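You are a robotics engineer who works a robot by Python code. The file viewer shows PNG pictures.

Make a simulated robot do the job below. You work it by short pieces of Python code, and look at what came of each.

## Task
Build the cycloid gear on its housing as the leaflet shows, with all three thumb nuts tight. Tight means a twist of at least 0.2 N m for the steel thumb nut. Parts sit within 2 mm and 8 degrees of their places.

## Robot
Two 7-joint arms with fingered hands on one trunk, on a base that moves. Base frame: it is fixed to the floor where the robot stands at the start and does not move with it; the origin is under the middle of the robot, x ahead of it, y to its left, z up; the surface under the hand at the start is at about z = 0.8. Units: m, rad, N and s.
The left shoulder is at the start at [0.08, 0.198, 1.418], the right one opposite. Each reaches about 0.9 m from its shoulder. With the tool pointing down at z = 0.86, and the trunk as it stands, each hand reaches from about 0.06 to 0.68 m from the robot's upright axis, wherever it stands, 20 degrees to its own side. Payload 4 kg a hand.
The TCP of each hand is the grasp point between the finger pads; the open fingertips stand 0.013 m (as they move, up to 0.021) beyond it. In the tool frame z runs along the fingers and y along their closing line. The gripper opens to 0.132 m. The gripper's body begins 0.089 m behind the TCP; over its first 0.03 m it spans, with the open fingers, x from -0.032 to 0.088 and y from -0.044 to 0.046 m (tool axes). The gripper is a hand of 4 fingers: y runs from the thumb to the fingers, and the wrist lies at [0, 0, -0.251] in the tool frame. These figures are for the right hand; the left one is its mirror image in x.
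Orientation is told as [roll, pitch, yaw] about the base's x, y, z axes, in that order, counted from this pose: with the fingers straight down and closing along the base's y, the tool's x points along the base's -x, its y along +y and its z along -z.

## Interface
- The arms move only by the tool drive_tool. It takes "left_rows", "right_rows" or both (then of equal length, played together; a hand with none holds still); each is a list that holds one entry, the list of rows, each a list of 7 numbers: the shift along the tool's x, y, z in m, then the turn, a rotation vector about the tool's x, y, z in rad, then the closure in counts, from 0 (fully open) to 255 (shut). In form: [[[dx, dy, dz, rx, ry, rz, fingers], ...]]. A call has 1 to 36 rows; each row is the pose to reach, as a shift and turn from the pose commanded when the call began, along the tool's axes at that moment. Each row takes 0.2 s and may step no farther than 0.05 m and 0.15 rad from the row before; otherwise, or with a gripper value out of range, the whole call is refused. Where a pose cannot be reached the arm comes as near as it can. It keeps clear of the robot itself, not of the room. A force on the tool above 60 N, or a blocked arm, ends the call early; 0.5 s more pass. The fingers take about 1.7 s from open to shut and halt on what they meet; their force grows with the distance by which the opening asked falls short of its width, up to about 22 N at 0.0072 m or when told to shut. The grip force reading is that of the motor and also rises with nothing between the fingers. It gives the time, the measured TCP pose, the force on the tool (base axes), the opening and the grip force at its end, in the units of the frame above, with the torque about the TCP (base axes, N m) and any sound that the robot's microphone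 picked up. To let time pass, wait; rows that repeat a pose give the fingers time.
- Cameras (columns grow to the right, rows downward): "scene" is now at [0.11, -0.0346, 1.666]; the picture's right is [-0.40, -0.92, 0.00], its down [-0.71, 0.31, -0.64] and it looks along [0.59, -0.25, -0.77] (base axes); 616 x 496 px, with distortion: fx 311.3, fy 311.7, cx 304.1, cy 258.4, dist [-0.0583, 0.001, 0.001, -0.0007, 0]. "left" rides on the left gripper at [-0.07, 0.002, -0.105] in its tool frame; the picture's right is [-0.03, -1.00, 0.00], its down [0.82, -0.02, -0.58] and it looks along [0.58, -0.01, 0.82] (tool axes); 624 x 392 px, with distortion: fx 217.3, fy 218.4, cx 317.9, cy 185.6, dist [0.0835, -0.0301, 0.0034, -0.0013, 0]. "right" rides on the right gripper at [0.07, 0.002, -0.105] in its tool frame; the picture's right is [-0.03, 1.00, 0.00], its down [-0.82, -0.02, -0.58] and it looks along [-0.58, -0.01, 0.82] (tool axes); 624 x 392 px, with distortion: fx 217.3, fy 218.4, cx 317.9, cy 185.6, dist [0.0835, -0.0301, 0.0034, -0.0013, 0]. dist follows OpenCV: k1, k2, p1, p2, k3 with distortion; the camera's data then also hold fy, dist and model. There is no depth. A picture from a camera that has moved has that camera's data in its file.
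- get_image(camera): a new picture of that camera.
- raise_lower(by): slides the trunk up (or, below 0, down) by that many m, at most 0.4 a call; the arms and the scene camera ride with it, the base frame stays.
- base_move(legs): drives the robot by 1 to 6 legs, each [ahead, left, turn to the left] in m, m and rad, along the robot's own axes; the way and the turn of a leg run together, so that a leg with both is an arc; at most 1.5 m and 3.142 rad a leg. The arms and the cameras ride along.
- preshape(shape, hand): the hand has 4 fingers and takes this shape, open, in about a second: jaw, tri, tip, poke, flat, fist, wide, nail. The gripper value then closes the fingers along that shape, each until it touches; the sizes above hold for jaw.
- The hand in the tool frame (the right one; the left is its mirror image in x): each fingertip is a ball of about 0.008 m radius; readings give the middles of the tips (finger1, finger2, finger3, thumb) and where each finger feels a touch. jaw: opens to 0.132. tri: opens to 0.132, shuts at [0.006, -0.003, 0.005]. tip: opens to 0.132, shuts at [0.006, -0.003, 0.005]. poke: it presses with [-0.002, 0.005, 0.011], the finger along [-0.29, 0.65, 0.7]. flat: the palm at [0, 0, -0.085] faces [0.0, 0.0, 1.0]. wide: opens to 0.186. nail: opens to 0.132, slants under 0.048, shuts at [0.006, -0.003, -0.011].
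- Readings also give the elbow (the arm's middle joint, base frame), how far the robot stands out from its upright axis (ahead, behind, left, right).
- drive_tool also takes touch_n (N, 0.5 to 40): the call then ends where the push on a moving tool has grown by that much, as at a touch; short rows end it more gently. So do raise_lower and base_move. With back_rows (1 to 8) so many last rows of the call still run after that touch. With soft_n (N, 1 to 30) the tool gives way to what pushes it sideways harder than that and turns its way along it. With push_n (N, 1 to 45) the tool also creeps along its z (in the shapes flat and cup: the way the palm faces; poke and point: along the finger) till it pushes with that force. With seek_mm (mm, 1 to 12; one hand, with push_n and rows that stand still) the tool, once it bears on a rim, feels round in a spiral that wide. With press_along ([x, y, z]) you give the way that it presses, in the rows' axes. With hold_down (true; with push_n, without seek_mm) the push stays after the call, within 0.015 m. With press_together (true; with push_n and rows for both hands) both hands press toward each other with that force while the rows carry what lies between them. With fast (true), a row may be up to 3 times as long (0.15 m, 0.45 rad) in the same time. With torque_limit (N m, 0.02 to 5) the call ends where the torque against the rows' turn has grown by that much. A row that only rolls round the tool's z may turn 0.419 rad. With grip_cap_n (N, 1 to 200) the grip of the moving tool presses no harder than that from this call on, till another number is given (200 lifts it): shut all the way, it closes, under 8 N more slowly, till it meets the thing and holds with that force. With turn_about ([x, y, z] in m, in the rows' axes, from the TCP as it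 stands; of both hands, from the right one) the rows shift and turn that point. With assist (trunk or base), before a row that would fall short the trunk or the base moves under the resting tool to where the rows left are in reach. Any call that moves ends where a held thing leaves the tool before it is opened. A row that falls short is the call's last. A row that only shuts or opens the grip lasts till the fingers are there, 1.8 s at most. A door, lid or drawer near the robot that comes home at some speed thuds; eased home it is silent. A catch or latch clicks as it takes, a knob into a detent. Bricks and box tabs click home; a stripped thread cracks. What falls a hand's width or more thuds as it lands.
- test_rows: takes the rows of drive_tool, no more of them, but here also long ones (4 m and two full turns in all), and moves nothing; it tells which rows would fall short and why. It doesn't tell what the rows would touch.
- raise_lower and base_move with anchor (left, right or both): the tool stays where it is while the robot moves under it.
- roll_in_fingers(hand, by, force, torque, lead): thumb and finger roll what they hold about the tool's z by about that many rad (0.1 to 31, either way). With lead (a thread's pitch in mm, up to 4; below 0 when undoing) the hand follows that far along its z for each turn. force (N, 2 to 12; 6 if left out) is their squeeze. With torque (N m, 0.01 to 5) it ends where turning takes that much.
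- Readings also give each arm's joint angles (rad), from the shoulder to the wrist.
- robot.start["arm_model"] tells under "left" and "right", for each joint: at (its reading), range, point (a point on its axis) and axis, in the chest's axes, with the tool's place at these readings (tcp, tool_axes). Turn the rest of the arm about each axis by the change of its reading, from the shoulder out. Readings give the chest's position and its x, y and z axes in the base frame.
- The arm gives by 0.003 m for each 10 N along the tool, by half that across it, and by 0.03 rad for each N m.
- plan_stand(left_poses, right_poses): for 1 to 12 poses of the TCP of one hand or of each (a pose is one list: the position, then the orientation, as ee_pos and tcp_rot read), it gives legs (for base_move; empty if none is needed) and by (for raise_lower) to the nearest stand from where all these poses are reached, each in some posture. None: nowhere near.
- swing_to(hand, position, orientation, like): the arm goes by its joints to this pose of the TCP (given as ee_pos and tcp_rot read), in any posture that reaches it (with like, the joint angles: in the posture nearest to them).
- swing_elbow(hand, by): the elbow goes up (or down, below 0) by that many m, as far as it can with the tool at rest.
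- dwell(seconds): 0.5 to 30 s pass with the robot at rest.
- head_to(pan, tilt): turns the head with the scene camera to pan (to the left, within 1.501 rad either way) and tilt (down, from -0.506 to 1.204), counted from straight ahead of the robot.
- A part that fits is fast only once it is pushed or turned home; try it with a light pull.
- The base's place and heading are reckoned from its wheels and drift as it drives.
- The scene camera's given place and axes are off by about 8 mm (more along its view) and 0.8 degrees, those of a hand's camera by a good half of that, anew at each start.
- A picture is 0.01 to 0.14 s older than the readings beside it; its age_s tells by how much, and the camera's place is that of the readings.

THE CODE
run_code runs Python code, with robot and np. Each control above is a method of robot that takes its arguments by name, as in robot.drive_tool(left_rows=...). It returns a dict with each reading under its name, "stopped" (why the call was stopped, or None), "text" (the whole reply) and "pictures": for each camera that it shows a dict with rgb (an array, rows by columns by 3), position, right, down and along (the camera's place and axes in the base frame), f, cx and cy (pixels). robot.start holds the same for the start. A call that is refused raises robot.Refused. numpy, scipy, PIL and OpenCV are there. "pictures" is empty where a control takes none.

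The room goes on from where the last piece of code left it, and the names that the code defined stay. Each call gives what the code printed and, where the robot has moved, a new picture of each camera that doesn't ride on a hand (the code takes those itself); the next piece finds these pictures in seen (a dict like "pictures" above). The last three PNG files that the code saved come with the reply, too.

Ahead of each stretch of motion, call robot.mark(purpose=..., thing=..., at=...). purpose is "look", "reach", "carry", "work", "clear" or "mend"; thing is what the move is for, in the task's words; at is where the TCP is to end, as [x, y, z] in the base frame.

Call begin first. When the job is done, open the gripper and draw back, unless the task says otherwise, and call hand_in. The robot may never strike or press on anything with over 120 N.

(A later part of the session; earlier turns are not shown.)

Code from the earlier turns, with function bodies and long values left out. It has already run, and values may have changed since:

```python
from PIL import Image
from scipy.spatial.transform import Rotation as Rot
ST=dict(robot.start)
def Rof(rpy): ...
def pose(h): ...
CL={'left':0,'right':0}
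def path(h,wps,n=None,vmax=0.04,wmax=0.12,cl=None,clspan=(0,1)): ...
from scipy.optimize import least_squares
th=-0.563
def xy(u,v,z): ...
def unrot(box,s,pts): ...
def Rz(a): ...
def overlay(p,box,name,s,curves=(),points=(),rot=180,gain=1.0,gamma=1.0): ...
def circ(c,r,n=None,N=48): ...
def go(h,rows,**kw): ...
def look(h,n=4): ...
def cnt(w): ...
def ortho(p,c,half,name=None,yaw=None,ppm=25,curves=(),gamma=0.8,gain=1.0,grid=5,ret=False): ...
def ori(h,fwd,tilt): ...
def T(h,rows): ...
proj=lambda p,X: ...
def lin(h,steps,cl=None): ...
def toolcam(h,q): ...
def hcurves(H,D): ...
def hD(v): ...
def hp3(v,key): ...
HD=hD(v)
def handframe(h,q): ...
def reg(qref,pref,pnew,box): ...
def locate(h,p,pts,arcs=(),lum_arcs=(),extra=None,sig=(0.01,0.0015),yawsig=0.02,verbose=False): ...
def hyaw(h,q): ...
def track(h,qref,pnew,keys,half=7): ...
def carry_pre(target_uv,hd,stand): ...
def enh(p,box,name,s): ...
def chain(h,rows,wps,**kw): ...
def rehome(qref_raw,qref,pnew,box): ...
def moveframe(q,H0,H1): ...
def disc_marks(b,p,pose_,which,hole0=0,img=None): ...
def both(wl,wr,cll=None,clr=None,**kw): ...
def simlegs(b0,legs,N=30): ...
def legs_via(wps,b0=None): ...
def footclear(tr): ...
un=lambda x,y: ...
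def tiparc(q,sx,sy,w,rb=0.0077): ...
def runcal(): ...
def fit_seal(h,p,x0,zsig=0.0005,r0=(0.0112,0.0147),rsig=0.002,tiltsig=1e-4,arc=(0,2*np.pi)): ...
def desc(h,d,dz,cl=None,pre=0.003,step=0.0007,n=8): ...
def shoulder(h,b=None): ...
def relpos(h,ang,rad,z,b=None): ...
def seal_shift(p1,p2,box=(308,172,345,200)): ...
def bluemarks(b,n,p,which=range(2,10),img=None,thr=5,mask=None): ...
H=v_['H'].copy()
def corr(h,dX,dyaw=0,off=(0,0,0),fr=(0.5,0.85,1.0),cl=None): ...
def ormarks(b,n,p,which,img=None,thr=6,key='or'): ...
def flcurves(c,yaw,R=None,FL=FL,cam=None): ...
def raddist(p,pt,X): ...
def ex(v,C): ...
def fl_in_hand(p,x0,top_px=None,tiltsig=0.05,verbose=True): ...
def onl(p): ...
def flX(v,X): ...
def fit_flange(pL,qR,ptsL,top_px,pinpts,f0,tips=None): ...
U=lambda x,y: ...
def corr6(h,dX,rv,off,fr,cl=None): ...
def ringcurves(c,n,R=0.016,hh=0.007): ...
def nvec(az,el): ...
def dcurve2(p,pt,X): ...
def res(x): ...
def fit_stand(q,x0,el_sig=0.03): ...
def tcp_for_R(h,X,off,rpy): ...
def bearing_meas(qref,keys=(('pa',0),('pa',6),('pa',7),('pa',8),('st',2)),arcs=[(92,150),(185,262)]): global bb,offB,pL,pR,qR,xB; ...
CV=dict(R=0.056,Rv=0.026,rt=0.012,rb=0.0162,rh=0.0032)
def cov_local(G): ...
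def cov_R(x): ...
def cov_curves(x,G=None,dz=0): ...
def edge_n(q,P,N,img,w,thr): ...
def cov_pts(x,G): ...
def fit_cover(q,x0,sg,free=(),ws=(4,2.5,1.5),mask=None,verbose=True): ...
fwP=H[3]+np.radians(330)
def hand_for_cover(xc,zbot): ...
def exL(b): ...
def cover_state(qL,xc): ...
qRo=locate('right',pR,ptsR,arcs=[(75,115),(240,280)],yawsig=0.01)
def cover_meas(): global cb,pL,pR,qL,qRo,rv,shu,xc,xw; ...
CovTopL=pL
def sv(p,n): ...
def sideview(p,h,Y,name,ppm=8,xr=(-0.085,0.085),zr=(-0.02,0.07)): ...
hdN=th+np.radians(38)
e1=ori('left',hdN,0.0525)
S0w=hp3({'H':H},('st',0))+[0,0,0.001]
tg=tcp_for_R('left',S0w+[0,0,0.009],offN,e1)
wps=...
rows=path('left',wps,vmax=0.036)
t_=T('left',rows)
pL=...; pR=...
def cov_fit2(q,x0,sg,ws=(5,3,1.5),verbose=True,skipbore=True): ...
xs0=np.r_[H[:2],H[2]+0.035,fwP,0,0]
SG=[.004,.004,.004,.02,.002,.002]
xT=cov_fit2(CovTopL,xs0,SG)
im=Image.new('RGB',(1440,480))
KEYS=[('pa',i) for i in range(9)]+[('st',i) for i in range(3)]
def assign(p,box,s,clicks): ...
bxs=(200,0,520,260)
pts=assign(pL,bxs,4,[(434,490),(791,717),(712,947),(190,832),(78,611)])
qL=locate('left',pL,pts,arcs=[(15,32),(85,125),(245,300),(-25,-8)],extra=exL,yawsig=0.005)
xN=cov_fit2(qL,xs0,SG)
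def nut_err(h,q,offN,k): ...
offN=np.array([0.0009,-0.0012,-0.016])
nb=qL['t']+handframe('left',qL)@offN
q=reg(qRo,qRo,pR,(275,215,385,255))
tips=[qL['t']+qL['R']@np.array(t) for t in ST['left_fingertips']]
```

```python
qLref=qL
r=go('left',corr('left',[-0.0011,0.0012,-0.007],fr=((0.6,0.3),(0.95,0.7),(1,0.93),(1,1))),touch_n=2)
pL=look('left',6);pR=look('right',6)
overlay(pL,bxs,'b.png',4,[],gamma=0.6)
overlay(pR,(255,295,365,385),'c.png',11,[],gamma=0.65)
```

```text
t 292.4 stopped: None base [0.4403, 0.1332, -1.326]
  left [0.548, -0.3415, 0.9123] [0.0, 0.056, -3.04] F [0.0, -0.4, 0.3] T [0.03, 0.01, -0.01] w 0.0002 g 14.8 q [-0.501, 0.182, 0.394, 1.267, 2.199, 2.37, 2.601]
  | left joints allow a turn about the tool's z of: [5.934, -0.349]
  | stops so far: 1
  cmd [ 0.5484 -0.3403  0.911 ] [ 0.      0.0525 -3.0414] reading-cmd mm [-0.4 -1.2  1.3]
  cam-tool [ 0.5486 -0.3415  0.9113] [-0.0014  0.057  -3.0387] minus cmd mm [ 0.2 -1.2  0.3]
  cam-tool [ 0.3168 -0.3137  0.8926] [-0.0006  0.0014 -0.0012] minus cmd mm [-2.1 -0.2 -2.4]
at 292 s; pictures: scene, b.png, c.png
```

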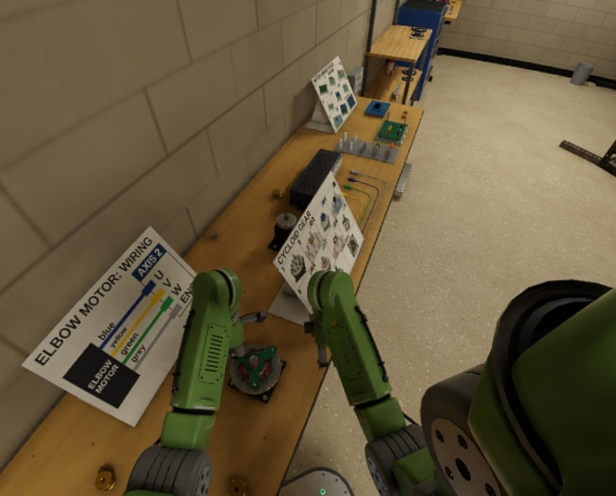

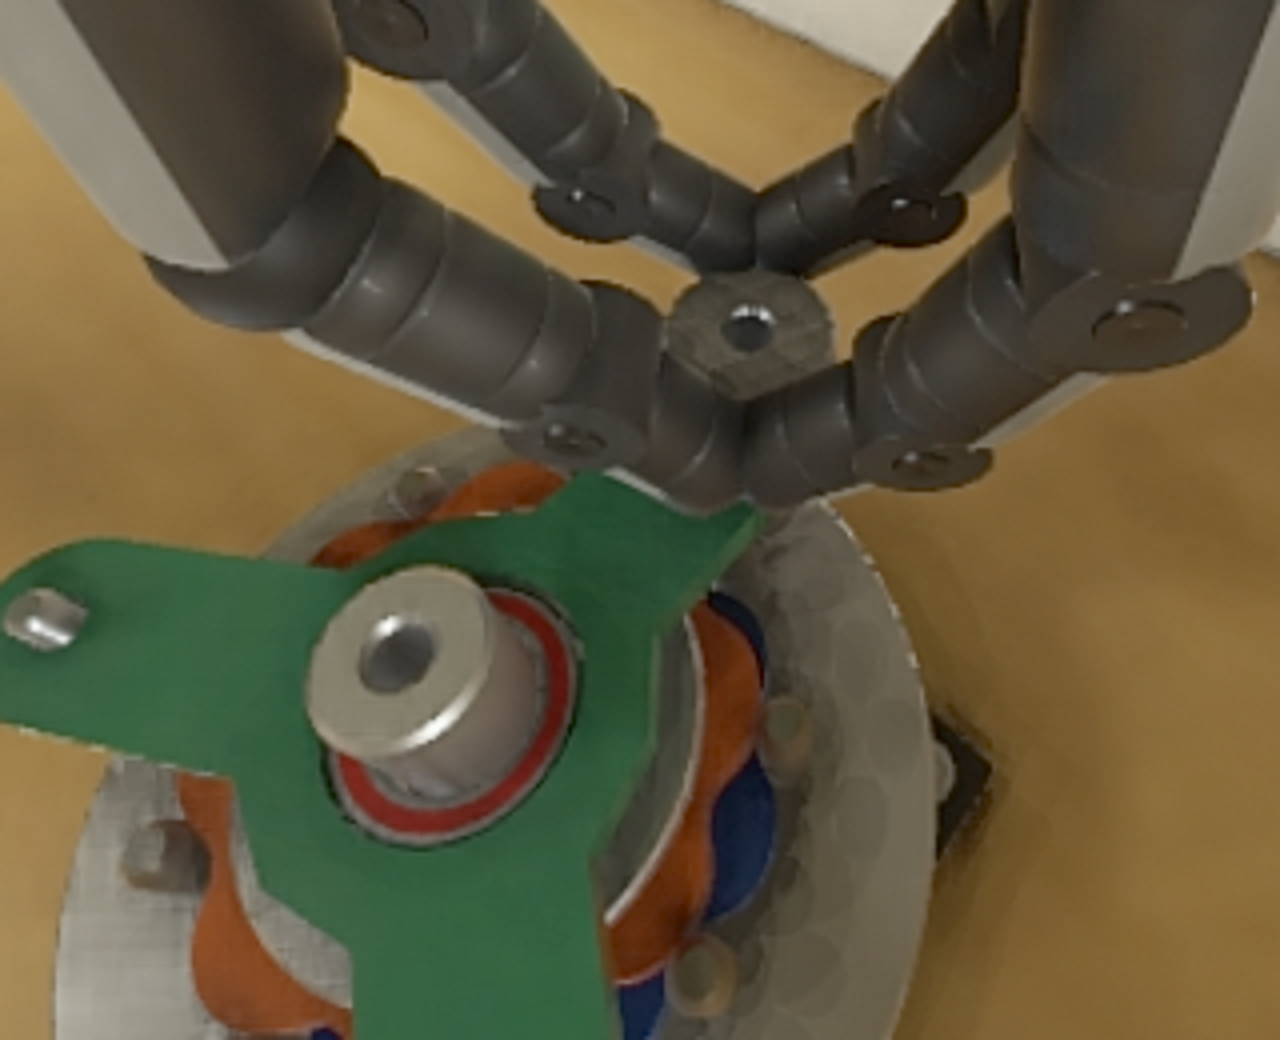

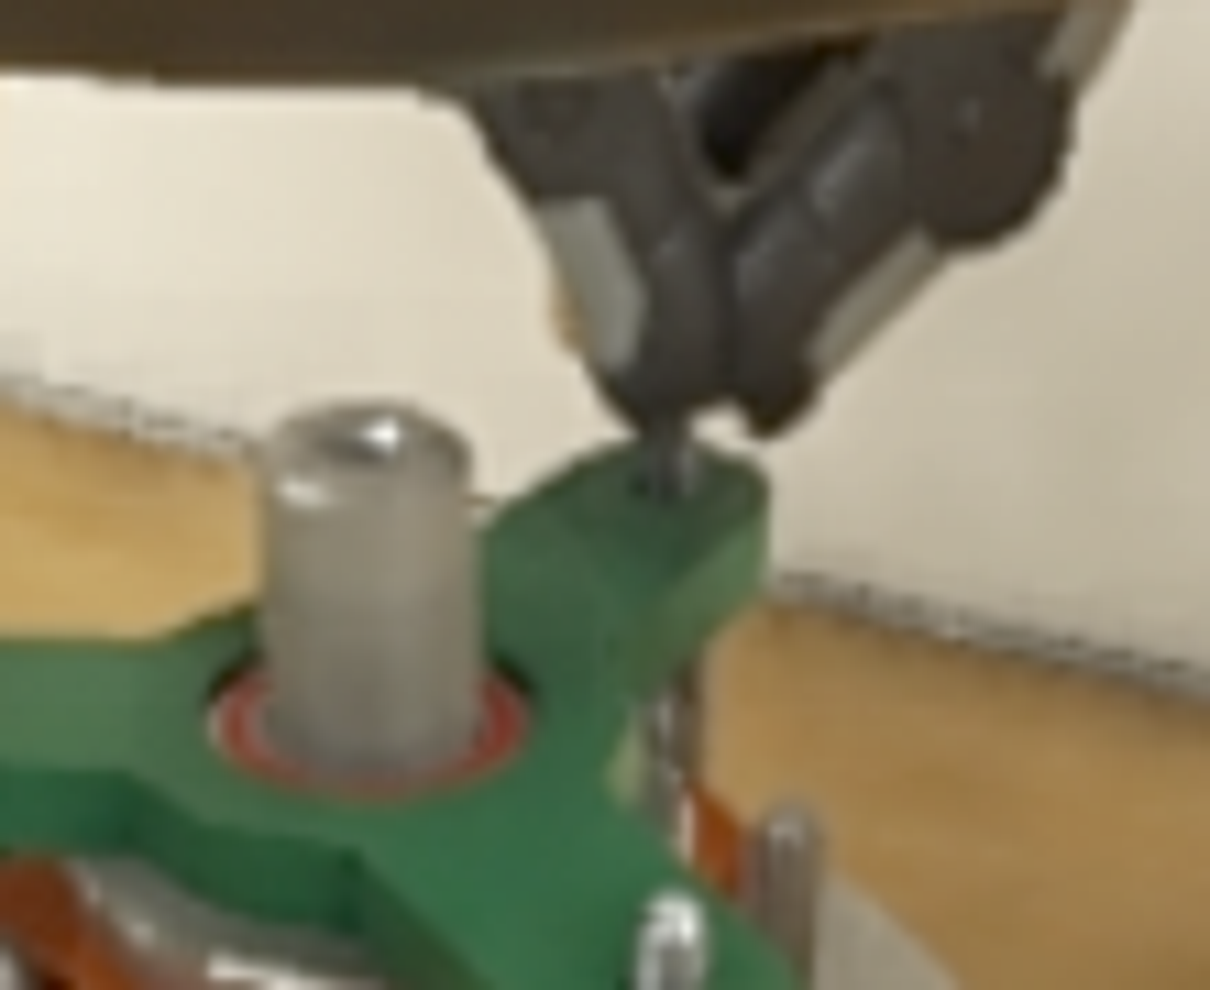

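```python
pts=assign(pL,bxs,4,[(415,487),(789,726),(701,973),(146,854),(28,616)])
shu=unrot(bxs,4,{0:(396,653)})[0]
qL=locate('left',pL,pts,arcs=[(15,32),(85,125),(245,300),(-25,-8)],extra=exL,yawsig=0.005)
xN=cov_fit2(qL,xs0,SG)
eN=nut_err('left',qL,offN,0)
nb=qL['t']+handframe('left',qL)@offN
print('by cover',Rz(H[3]).T@(nb-(xN[:3]+cov_R(xN)@Rz(2*np.pi/3)@[0.056,0,0.007]))*1000)
q=reg(qRo,qRo,pR,(275,215,385,255))
tips=[qL['t']+qL['R']@np.array(t) for t in ST['left_fingertips']]
overlay(q,(255,295,365,385),'c.png',11,[circ(hp3({'H':H},('st',0)),0.003),(circ(nb,0.006),(255,255,0)),(circ(nb+[0,0,0.0133],0.0125),(255,255,0)),(circ(nb+[0,0,0.0065],0.0125),(255,255,0))]+[(circ(t,0.008,t-q['position']),(0,255,255)) for t in tips],gamma=0.65)
```

```text
('pa', 4) 2.1; ('pa', 1) 2.9; ('pa', 0) 3.3; ('pa', 6) 2.1; ('st', 1) 1.7; 
  located: d mm [-0.5  1.1 -0.8  0.3  0.3 -2.8] sd [0.12 0.18 0.3  1.45 1.43 1.91] pt res [ 1.2  1.6  1.3  1.1 -0.1 -1.6 -0.3 -0.1 -0.1  0.6 -1.4 -0. ]
  cover [ 500.33 -309.25  885.99] yaw,tilts deg [206.32   0.     0.  ] sd [0.16 0.38 0.47] [0.12 0.11 0.11] med 0.26 34 10
nut bottom - stud top: housing mm [-0.62  1.05  2.34]  hand mm [0.17 1.33 2.27]
by cover [0.2148 1.3505 1.4803]
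  shift [-0.0239 -0.1495] 0.993
at 292 s; pictures: c.png
```

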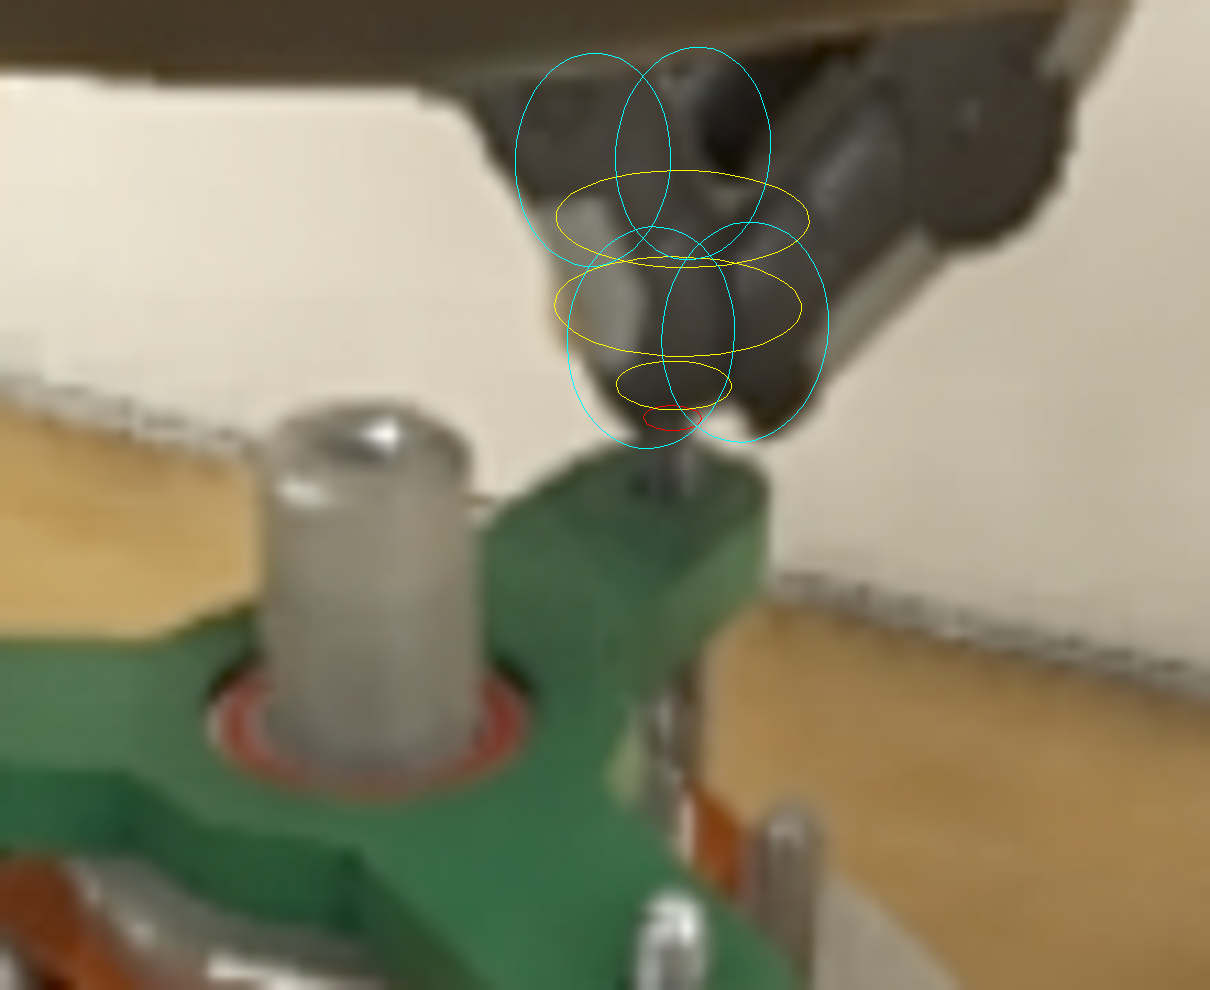

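```python
fr=[(1,0.0003),(1,0.0008),(1,0.0014),(1,0.002),(1,0.0026),(1,0.0032),(1,0.0038),(1,0.0044),(1,0.005),(1,0.0056),(1,0.0062)]
r=go('left',corr6('left',[0.0003,-0.0012,0],[0,0,0],offN,fr),touch_n=2)
pL=look('left',6);pR=look('right',6);ql=toolcam('left',pL)
ortho(ql,np.array([0,0,-0.0025]),0.03,'a.png',yaw=0,ppm=16,gamma=0.7)
overlay(pL,bxs,'b.png',4,[],gamma=0.6)
overlay(pR,(255,295,365,385),'c.png',11,[],gamma=0.65)
```

```text
t 295.2 stopped: stopped in row 11 (left hand): the force on the tool changed by as much as was asked; the commanded pose now lies on the row's line, as far along as the tool got base [0.4403, 0.1332, -1.326]
  left [0.5466, -0.3401, 0.9066] [0.0, 0.056, -3.04] F [0.0, -0.1, 0.6] T [-0.01, 0.01, 0.0] w 0.0002 g 17.6 q [-0.504, 0.187, 0.38, 1.267, 2.213, 2.349, 2.618]
  | left joints allow a turn about the tool's z of: [5.934, -0.349]
  | stops so far: 1
  | stopped in row 11 (left hand): the force on the tool changed by as much as was asked; the commanded pose now lies on the row's line, as far along as the tool got
  cam-tool [ 0.5471 -0.3394  0.9073] [-0.0013  0.0579 -3.039 ] minus cmd mm [0.5 0.7 0.7]
  cam-tool [ 0.3169 -0.3137  0.8927] [-0.0008  0.0016 -0.0012] minus cmd mm [-1.9 -0.1 -2.3]
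at 295 s; pictures: scene, a.png, b.png, c.png
```

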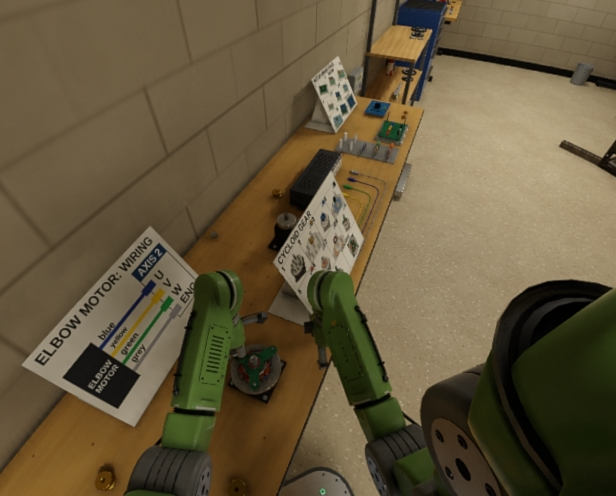

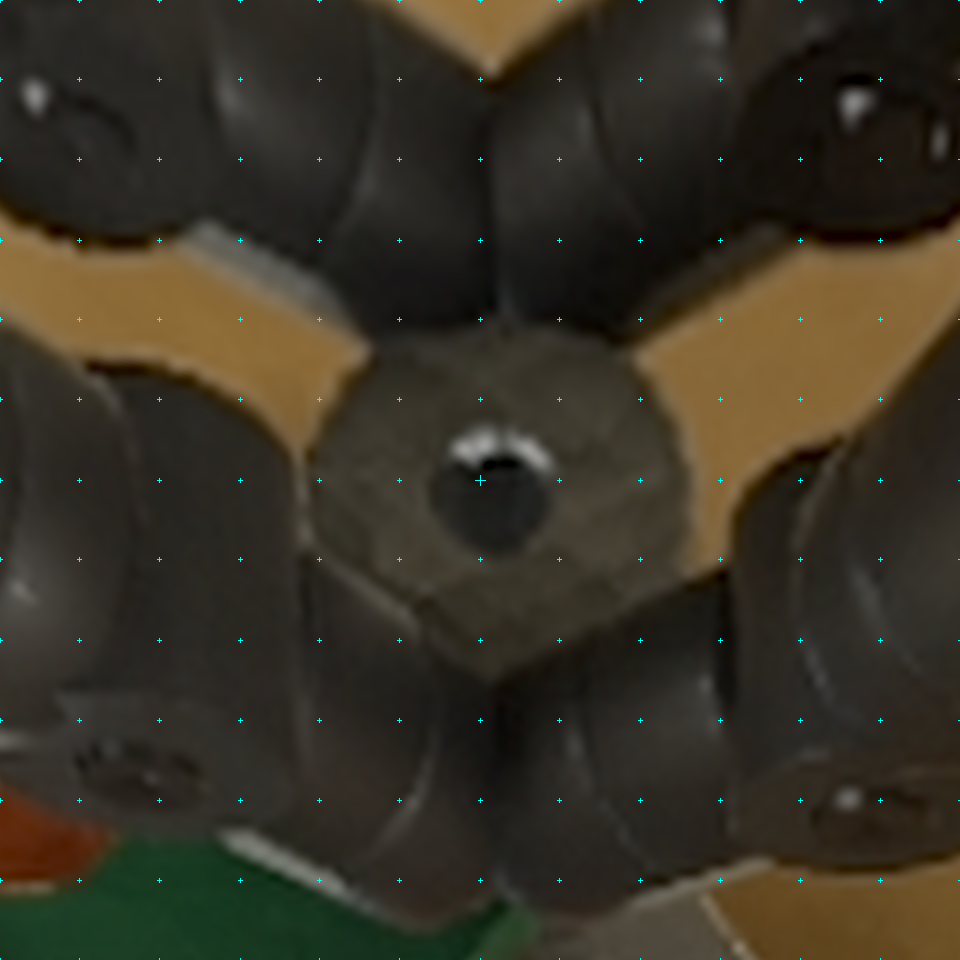

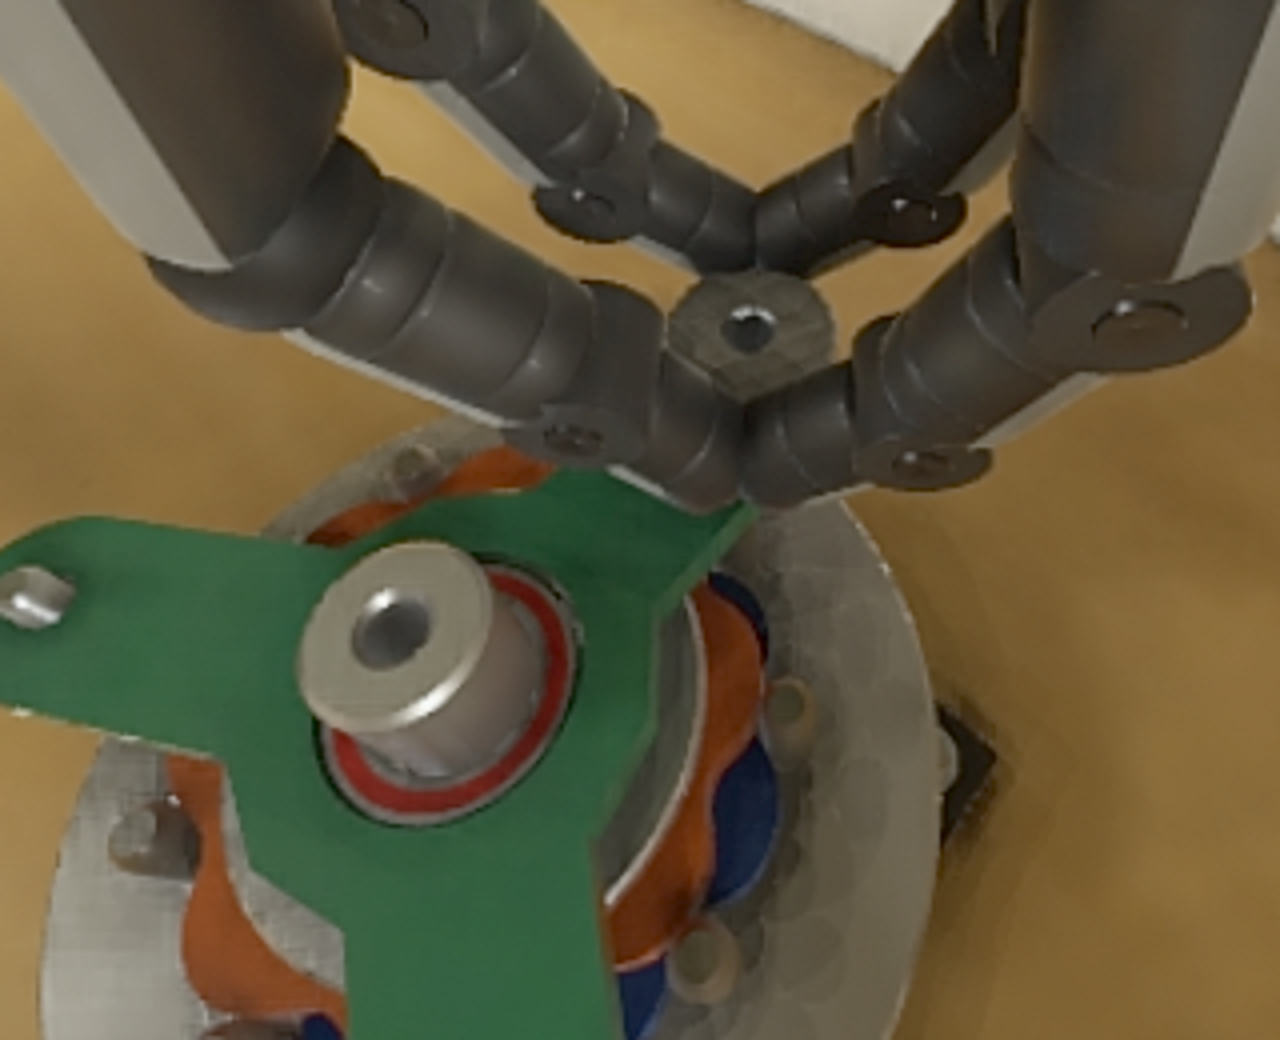

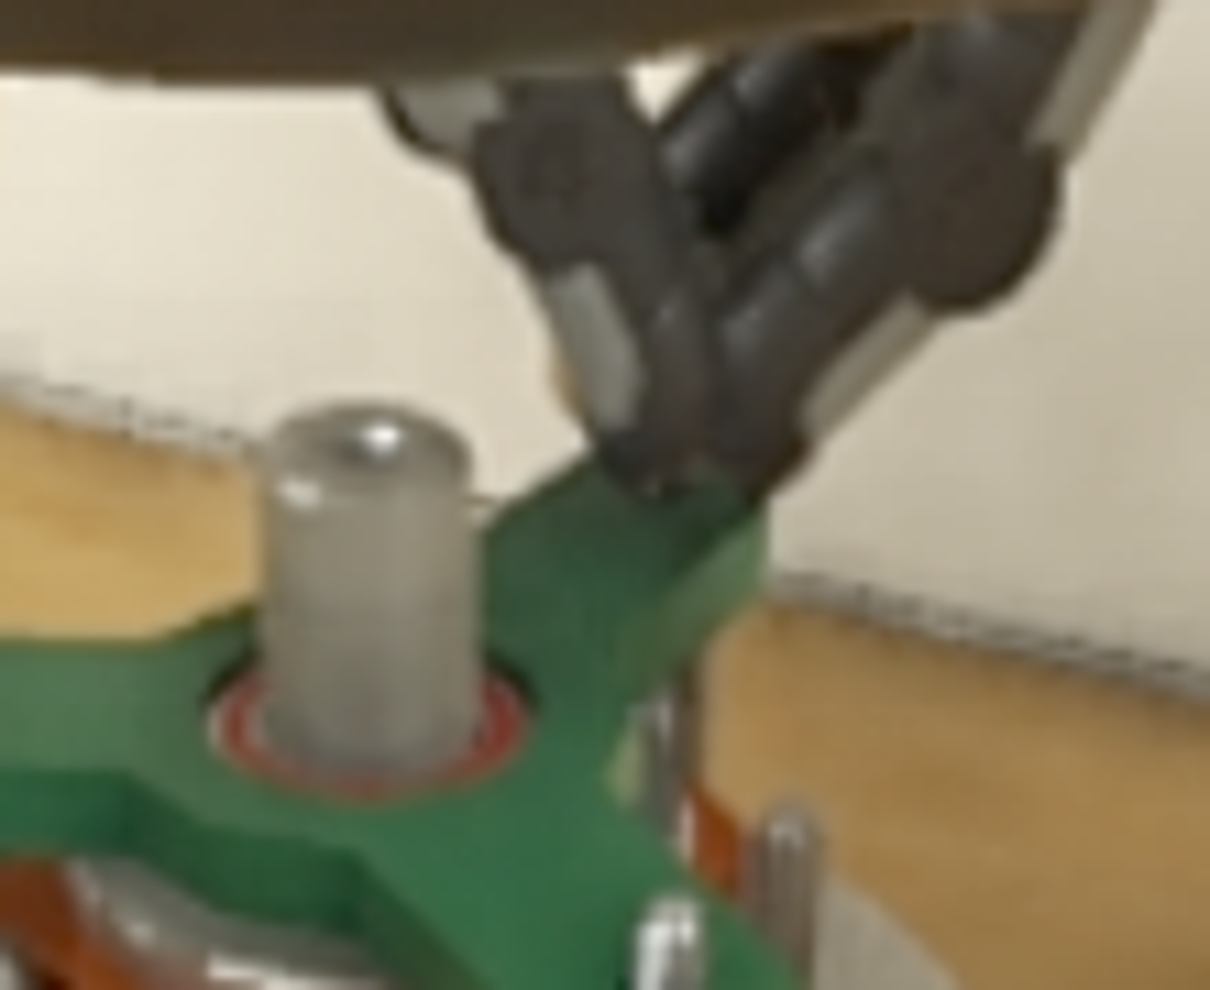

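```python
pts=assign(pL,bxs,4,[(410,464),(790,704),(703,958),(134,834),(15,595)])
shu=unrot(bxs,4,{0:(391,628)})[0]
qL=locate('left',pL,pts,arcs=[(15,32),(85,125),(245,300),(-25,-8)],extra=exL,yawsig=0.005)
eN=nut_err('left',qL,offN,0)
def turn_rows(h,ang,n,piv,lead=0.0,cl=None,a0=0):
    """clockwise (seen from above) about the vertical through the base-frame point piv"""
    p0,R0=pose(h);cl=CL[h] if cl is None else cl;rows=[]
    for a in a0+np.linspace(0,ang,n+1)[1:]:
        M=Rz(-a);t=piv+M@(p0-piv)-[0,0,lead*a/(2*np.pi)]
        ax=R0.T@np.array([0,0,-1.])
        rows.append([*map(float,R0.T@(t-p0)),*map(float,ax*a),float(cl)])
    return rows
p0,R0=pose('left');piv=p0+R0@Rof(ori('left',np.pi/2,0)).T@offN
rows=turn_rows('left',5.2,36,piv,0.001)
print(robot.test_rows(left_rows=[rows])['text'][:500])
```

```text
('pa', 4) 1.9; ('pa', 1) 2.1; ('pa', 0) 2.0; ('pa', 6) 2.7; ('st', 1) 2.1; 
  located: d mm [-0.5 -0.7 -1.2  0.5  0.2 -2.3] sd [0.12 0.17 0.3  1.46 1.43 1.89] pt res [ 0.8  0.   0.3 -0.3  0.6 -0.1 -0.4 -0.9  0.4  1.7 -1.2  0.2]
nut bottom - stud top: housing mm [ 0.02 -0.35 -2.07]  hand mm [-0.2  -0.4  -2.05]
every row is in reach
left fingertips at the last pose, as now bent (base frame): [[0.544, -0.359, 0.9], [0.557, -0.325, 0.902], [0.548, -0.322, 0.902], [0.534, -0.356, 0.9]]
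at 295 s; pictures: scene
```

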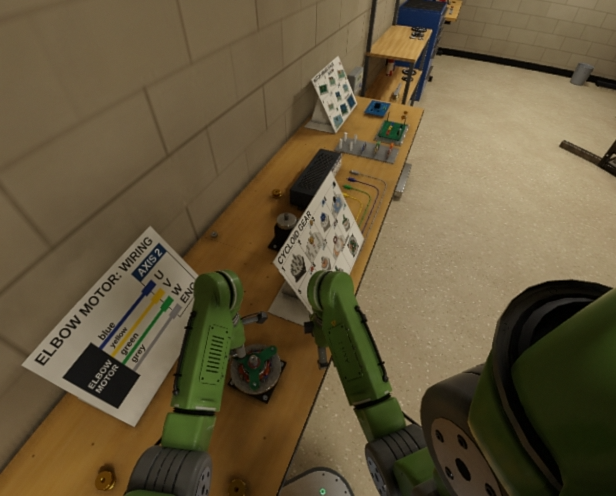

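```python
robot.mark(purpose="work",thing="first steel thumb nut",at=[float(p0[0]),float(p0[1]),0.901])
piv=p0+R0@np.array([0,0,0.005])
rows=turn_rows('left',2.9,20,piv,0.0)
r=go('left',rows,push_n=2.5,torque_limit=0.15)
print(r['text'].split('\n')[-3:])
pL=look('left',4);pR=look('right',4);ql=toolcam('left',pL)
ortho(ql,np.array([0,0,-0.0025]),0.03,'a.png',yaw=0,ppm=12,gamma=0.7)
overlay(pR,(255,295,365,385),'c.png',9,[],gamma=0.65)
```

```text
t 299.7 stopped: None base [0.4403, 0.1332, -1.328]
  left [0.5469, -0.3398, 0.9064] [0.0, 0.056, 0.342] F [-0.8, -1.5, 2.8] T [-0.01, 0.03, 0.03] w 0.0002 g 22.2 q [-0.445, 0.017, 0.668, 1.103, 2.421, 2.19, -0.213]
  | left joints allow a turn about the tool's z of: [2.967, -3.316]
  | stops so far: 1
['chest axes: [[0.2377, -0.9713, -0.002], [0.9713, 0.2377, 0.0009], [-0.0004, -0.0021, 1.0]]', 'head pan, tilt: [-0.408, 0.876]', 'stops so far: 1']
  cam-tool [ 0.5471 -0.3417  0.9065] [0.001  0.0563 0.3423] minus cmd mm [ 0.2 -1.9  0.1]
  cam-tool [ 0.3166 -0.3138  0.8925] [-0.0006  0.0012 -0.0013] minus cmd mm [-2.3 -0.2 -2.5]
at 300 s; pictures: scene, a.png, c.png
```

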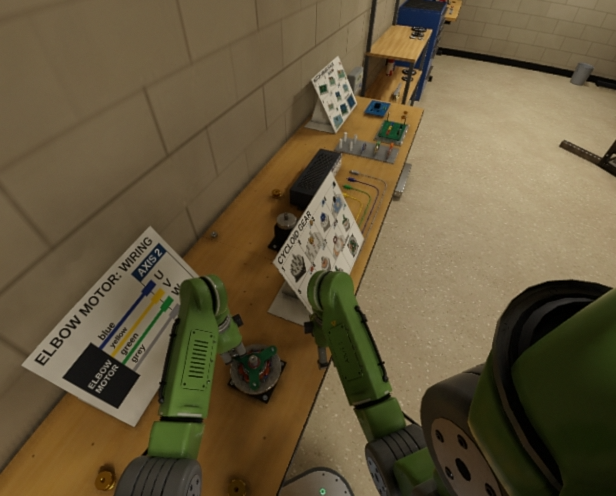

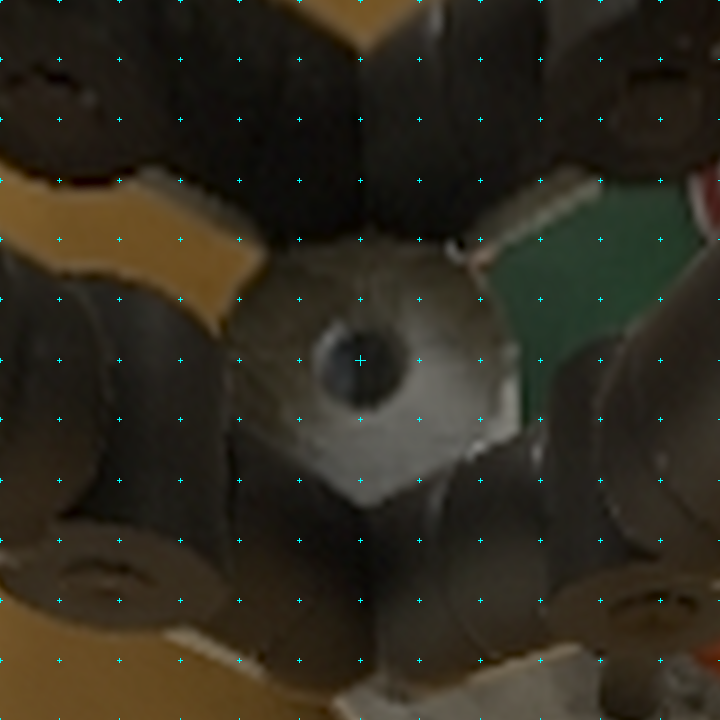

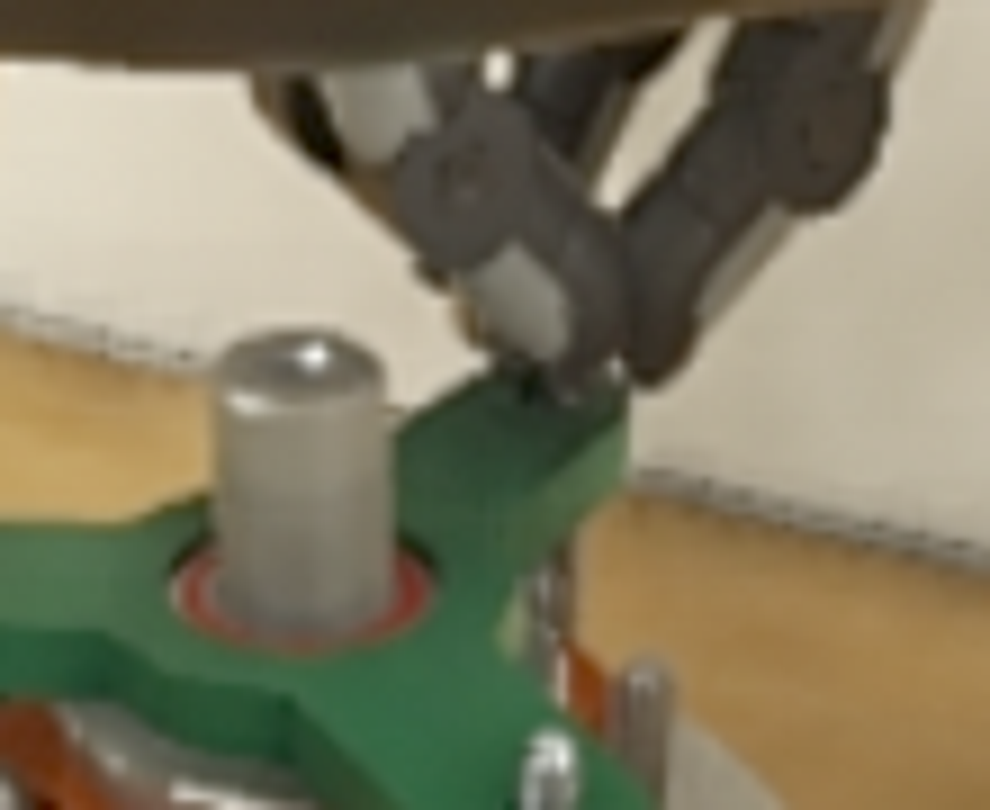

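```python
p0,R0=pose('left');e0=np.array(ST['left_tcp_rot']);piv=p0+R0@np.array([0,0,0.005]);rows=[]
for f in (0.25,0.5,0.75,1):
    R=Rof([e0[0]*(1-f),e0[1]-(e0[1]-0.003)*f,e0[2]-0.54*f]);t=piv-R@np.array([0,0,0.005])
    rows.append([*map(float,R0.T@(t-p0)),*map(float,Rot.from_matrix(R0.T@R).as_rotvec()),255.])
for b_ in np.cumsum([0.25,0.38,0.4,0.4,0.4,0.3,0.15]):
    rows.append([*rows[3][:3],*map(float,Rot.from_matrix(R0.T@R@Rz(b_)).as_rotvec()),255.])
t_=T('left',rows);print(t_)
if t_.startswith('every'):
    r=go('left',rows,push_n=2.5,torque_limit=0.15)
    pL=look('left',4);pR=look('right',4);ql=toolcam('left',pL)
    ortho(ql,np.array([0,0,-0.0025]),0.03,'a.png',yaw=0,ppm=12,gamma=0.7)
    overlay(pR,(255,295,365,385),'c.png',9,[],gamma=0.65)
```

```text
every row is in reach
t 302.3 stopped: None base [0.4403, 0.1332, -1.326]
  left [0.547, -0.341, 0.9054] [0.001, 0.004, -2.481] F [1.0, -2.7, 2.0] T [0.0, -0.01, 0.03] w 0.0002 g 22.5 q [-0.475, -0.07, 0.986, 0.761, 2.442, 2.063, -2.943]
  | left joints allow a turn about the tool's z of: [0.0, -6.109]
  | stops so far: 1
  cam-tool [ 0.548  -0.3394  0.9063] [ 0.001   0.0042 -2.4822] minus cmd mm [1.  1.6 0.9]
  cam-tool [ 0.3168 -0.3139  0.8925] [-0.0004  0.0013 -0.0013] minus cmd mm [-2.1 -0.4 -2.5]
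at 302 s; pictures: scene, a.png, c.png
```

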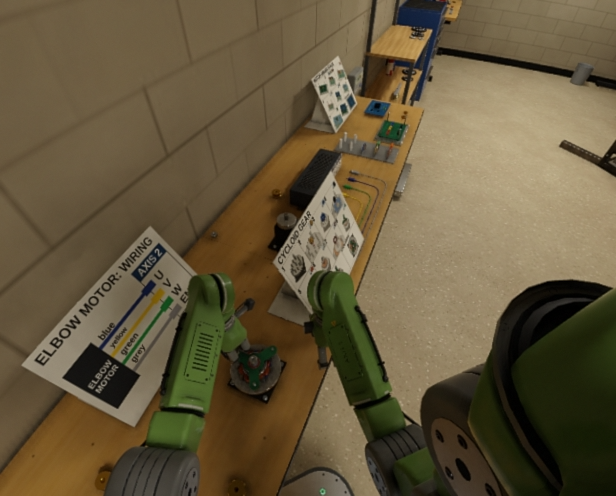

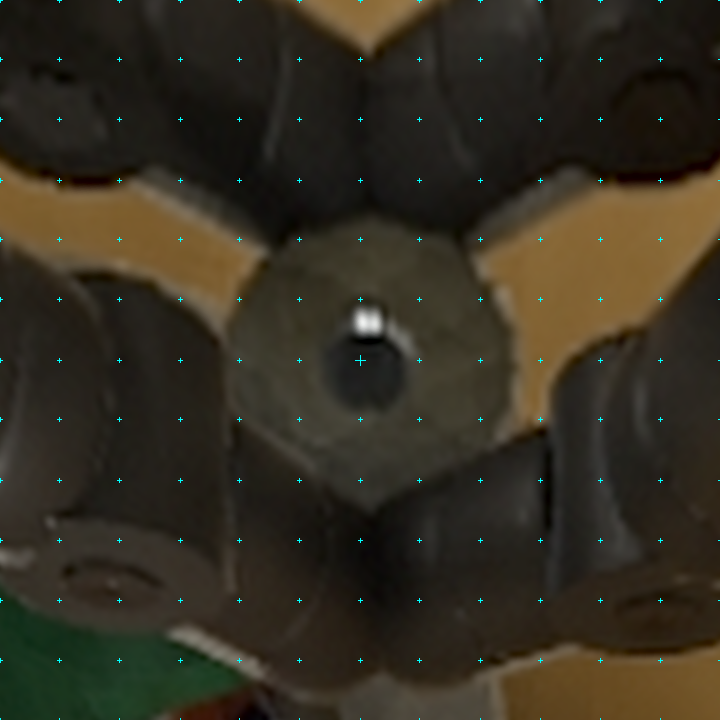

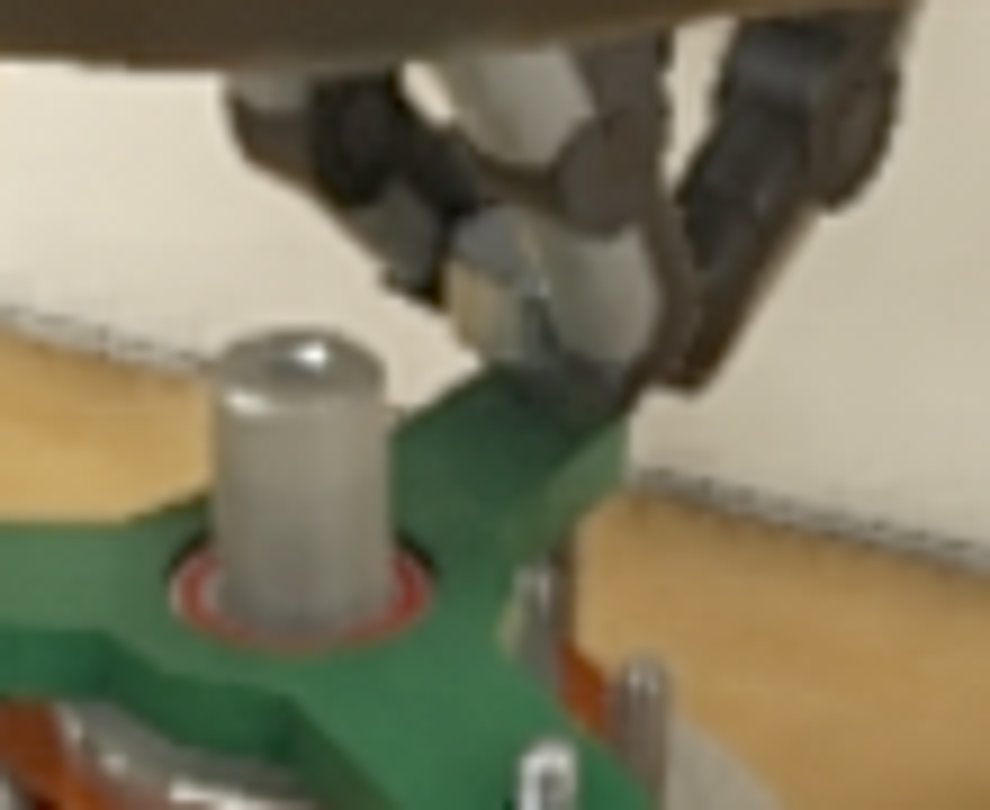

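```python
r=go('left',[[0,0,0,0,0,0,cnt(0.012)]])
print(ST['left_fingertips'])
pL=look('left',5);pR=look('right',6);ql=toolcam('left',pL)
ortho(ql,np.array([0,0,-0.0025]),0.03,'a.png',yaw=0,ppm=12,gamma=0.7)
q=reg(qRo,qRo,pR,(275,215,385,255));s0=hp3({'H':H},('st',0))
overlay(q,(275,315,325,365),'c.png',18,[circ(s0,0.003)]+[(circ(s0+[0,0,z],0.0125),(255,255,0)) for z in (0.01,)],gamma=0.65)
```

```text
t 303.4 stopped: None base [0.4403, 0.1333, -1.326]
  left [0.5481, -0.3386, 0.9045] [0.0, 0.004, -2.477] F [-0.3, 0.9, -0.2] T [0.01, -0.01, 0.01] w 0.0115 g 0.1 q [-0.475, -0.072, 0.983, 0.763, 2.443, 2.063, -2.939]
  | left joints allow a turn about the tool's z of: [0.0, -6.109]
  | stops so far: 1
  cmd [ 0.547  -0.341   0.9054] [ 0.001  0.004 -2.481] reading-cmd mm [ 1.1  2.4 -0.9]
[[-0.0182, 0.0153, 0.0051], [0.0179, 0.0145, 0.0055], [0.0177, -0.013, 0.0049], [-0.019, -0.0141, 0.0056]]
  cam-tool [ 0.5474 -0.3382  0.9038] [-0.0009  0.0036 -2.478 ] minus cmd mm [ 0.4  2.8 -1.6]
  cam-tool [ 0.317  -0.3136  0.8927] [-0.0006  0.0016 -0.0012] minus cmd mm [-1.8 -0.1 -2.3]
  shift [-0.1578 -0.3414] 0.983
at 303 s; pictures: scene, a.png, c.png
```

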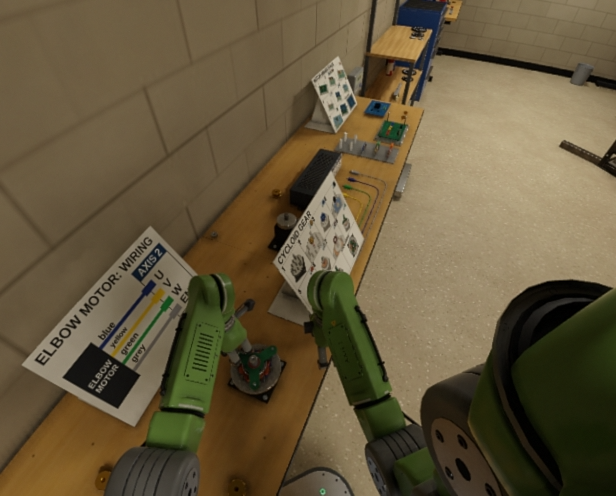

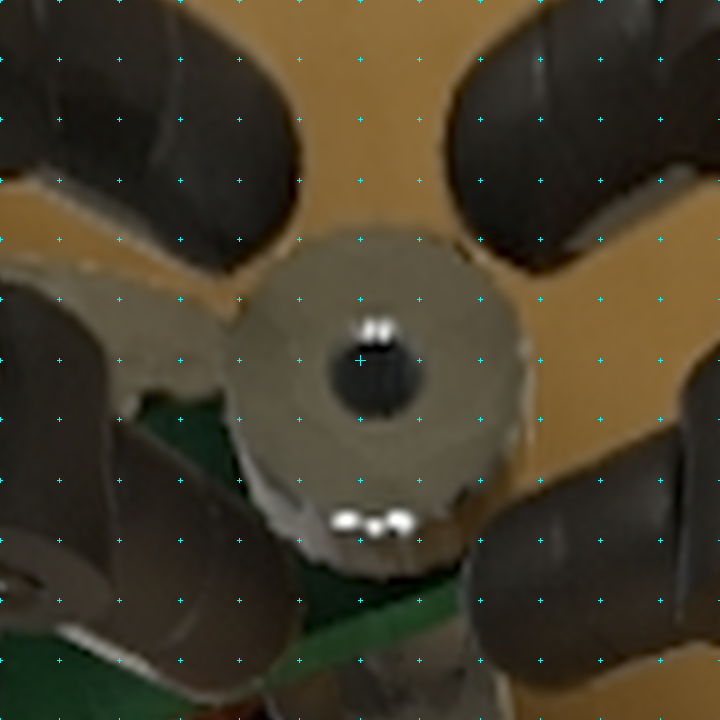

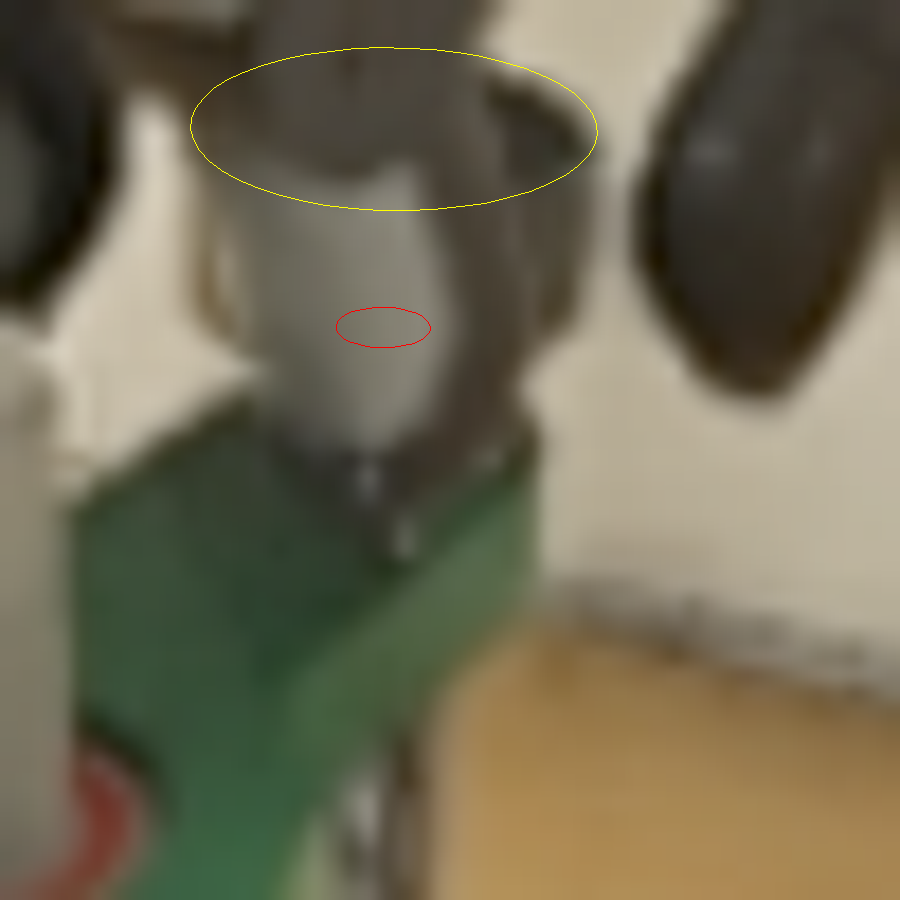

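```python
def rollprof(ang,vm=0.41):
    n=int(np.ceil(abs(ang)/vm))+1
    while True:
        w=np.ones(n);w[0]=0.55;w[-1]=0.45
        st=w/w.sum()*abs(ang)
        if st.max()<=vm: return np.sign(ang)*np.cumsum(st)
        n+=1
def roll_rows(h,ang,shift=(0,0,0),lead=0.0,cl=None,vm=0.41):
    """roll about the tool's z (positive = clockwise from above); shift (base frame) is made in the first row"""
    p0,R0=pose(h);cl=CL[h] if cl is None else cl;s=R0.T@np.array(shift,float)
    return [[float(s[0]),float(s[1]),float(s[2]+lead*a/(2*np.pi)),0.,0.,float(a),float(cl)] for a in rollprof(ang,vm)]
d=handframe('left',pL)@np.array([0.0005,-0.0012,0]);d[2]=0.0008
rows=lin('left',[d],cl=cnt(0.016))+roll_rows('left',-5.85,d,cl=cnt(0.016))
print(T('left',rows))
r=go('left',rows)
pL=look('left',5);pR=look('right',6);ql=toolcam('left',pL)
ortho(ql,np.array([0,0,-0.0025]),0.03,'a.png',yaw=0,ppm=12,gamma=0.7)
q=reg(qRo,qRo,pR,(275,215,385,255))
overlay(q,(275,315,325,365),'c.png',18,[circ(s0,0.003)]+[(circ(s0+[0,0,z],0.0125),(255,255,0)) for z in (0.01,)],gamma=0.65)
```

```text
every row is in reach
t 307.2 stopped: None base [0.4403, 0.1332, -1.326]
  left [0.547, -0.3411, 0.9055] [0.002, 0.004, -2.907] F [-1.1, -0.8, -0.8] T [-0.03, -0.02, -0.03] w 0.0152 g 0.1 q [-0.475, 0.215, 0.288, 1.344, 2.269, 2.342, 2.738]
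  | left joints allow a turn about the tool's z of: [5.934, -0.175]
  | stops so far: 1
  cmd [ 0.5464 -0.3421  0.9062] [-0.0008  0.0041 -2.9142] reading-cmd mm [ 0.6  1.  -0.7]
  cam-tool [ 0.5479 -0.3406  0.9046] [-0.0014  0.0049 -2.9086] minus cmd mm [ 1.5  1.5 -1.6]
  cam-tool [ 0.3167 -0.3138  0.8926] [-0.0007  0.0014 -0.0012] minus cmd mm [-2.1 -0.2 -2.4]
  shift [-0.0885 -0.169 ] 0.992
at 307 s; pictures: scene, a.png, c.png
```

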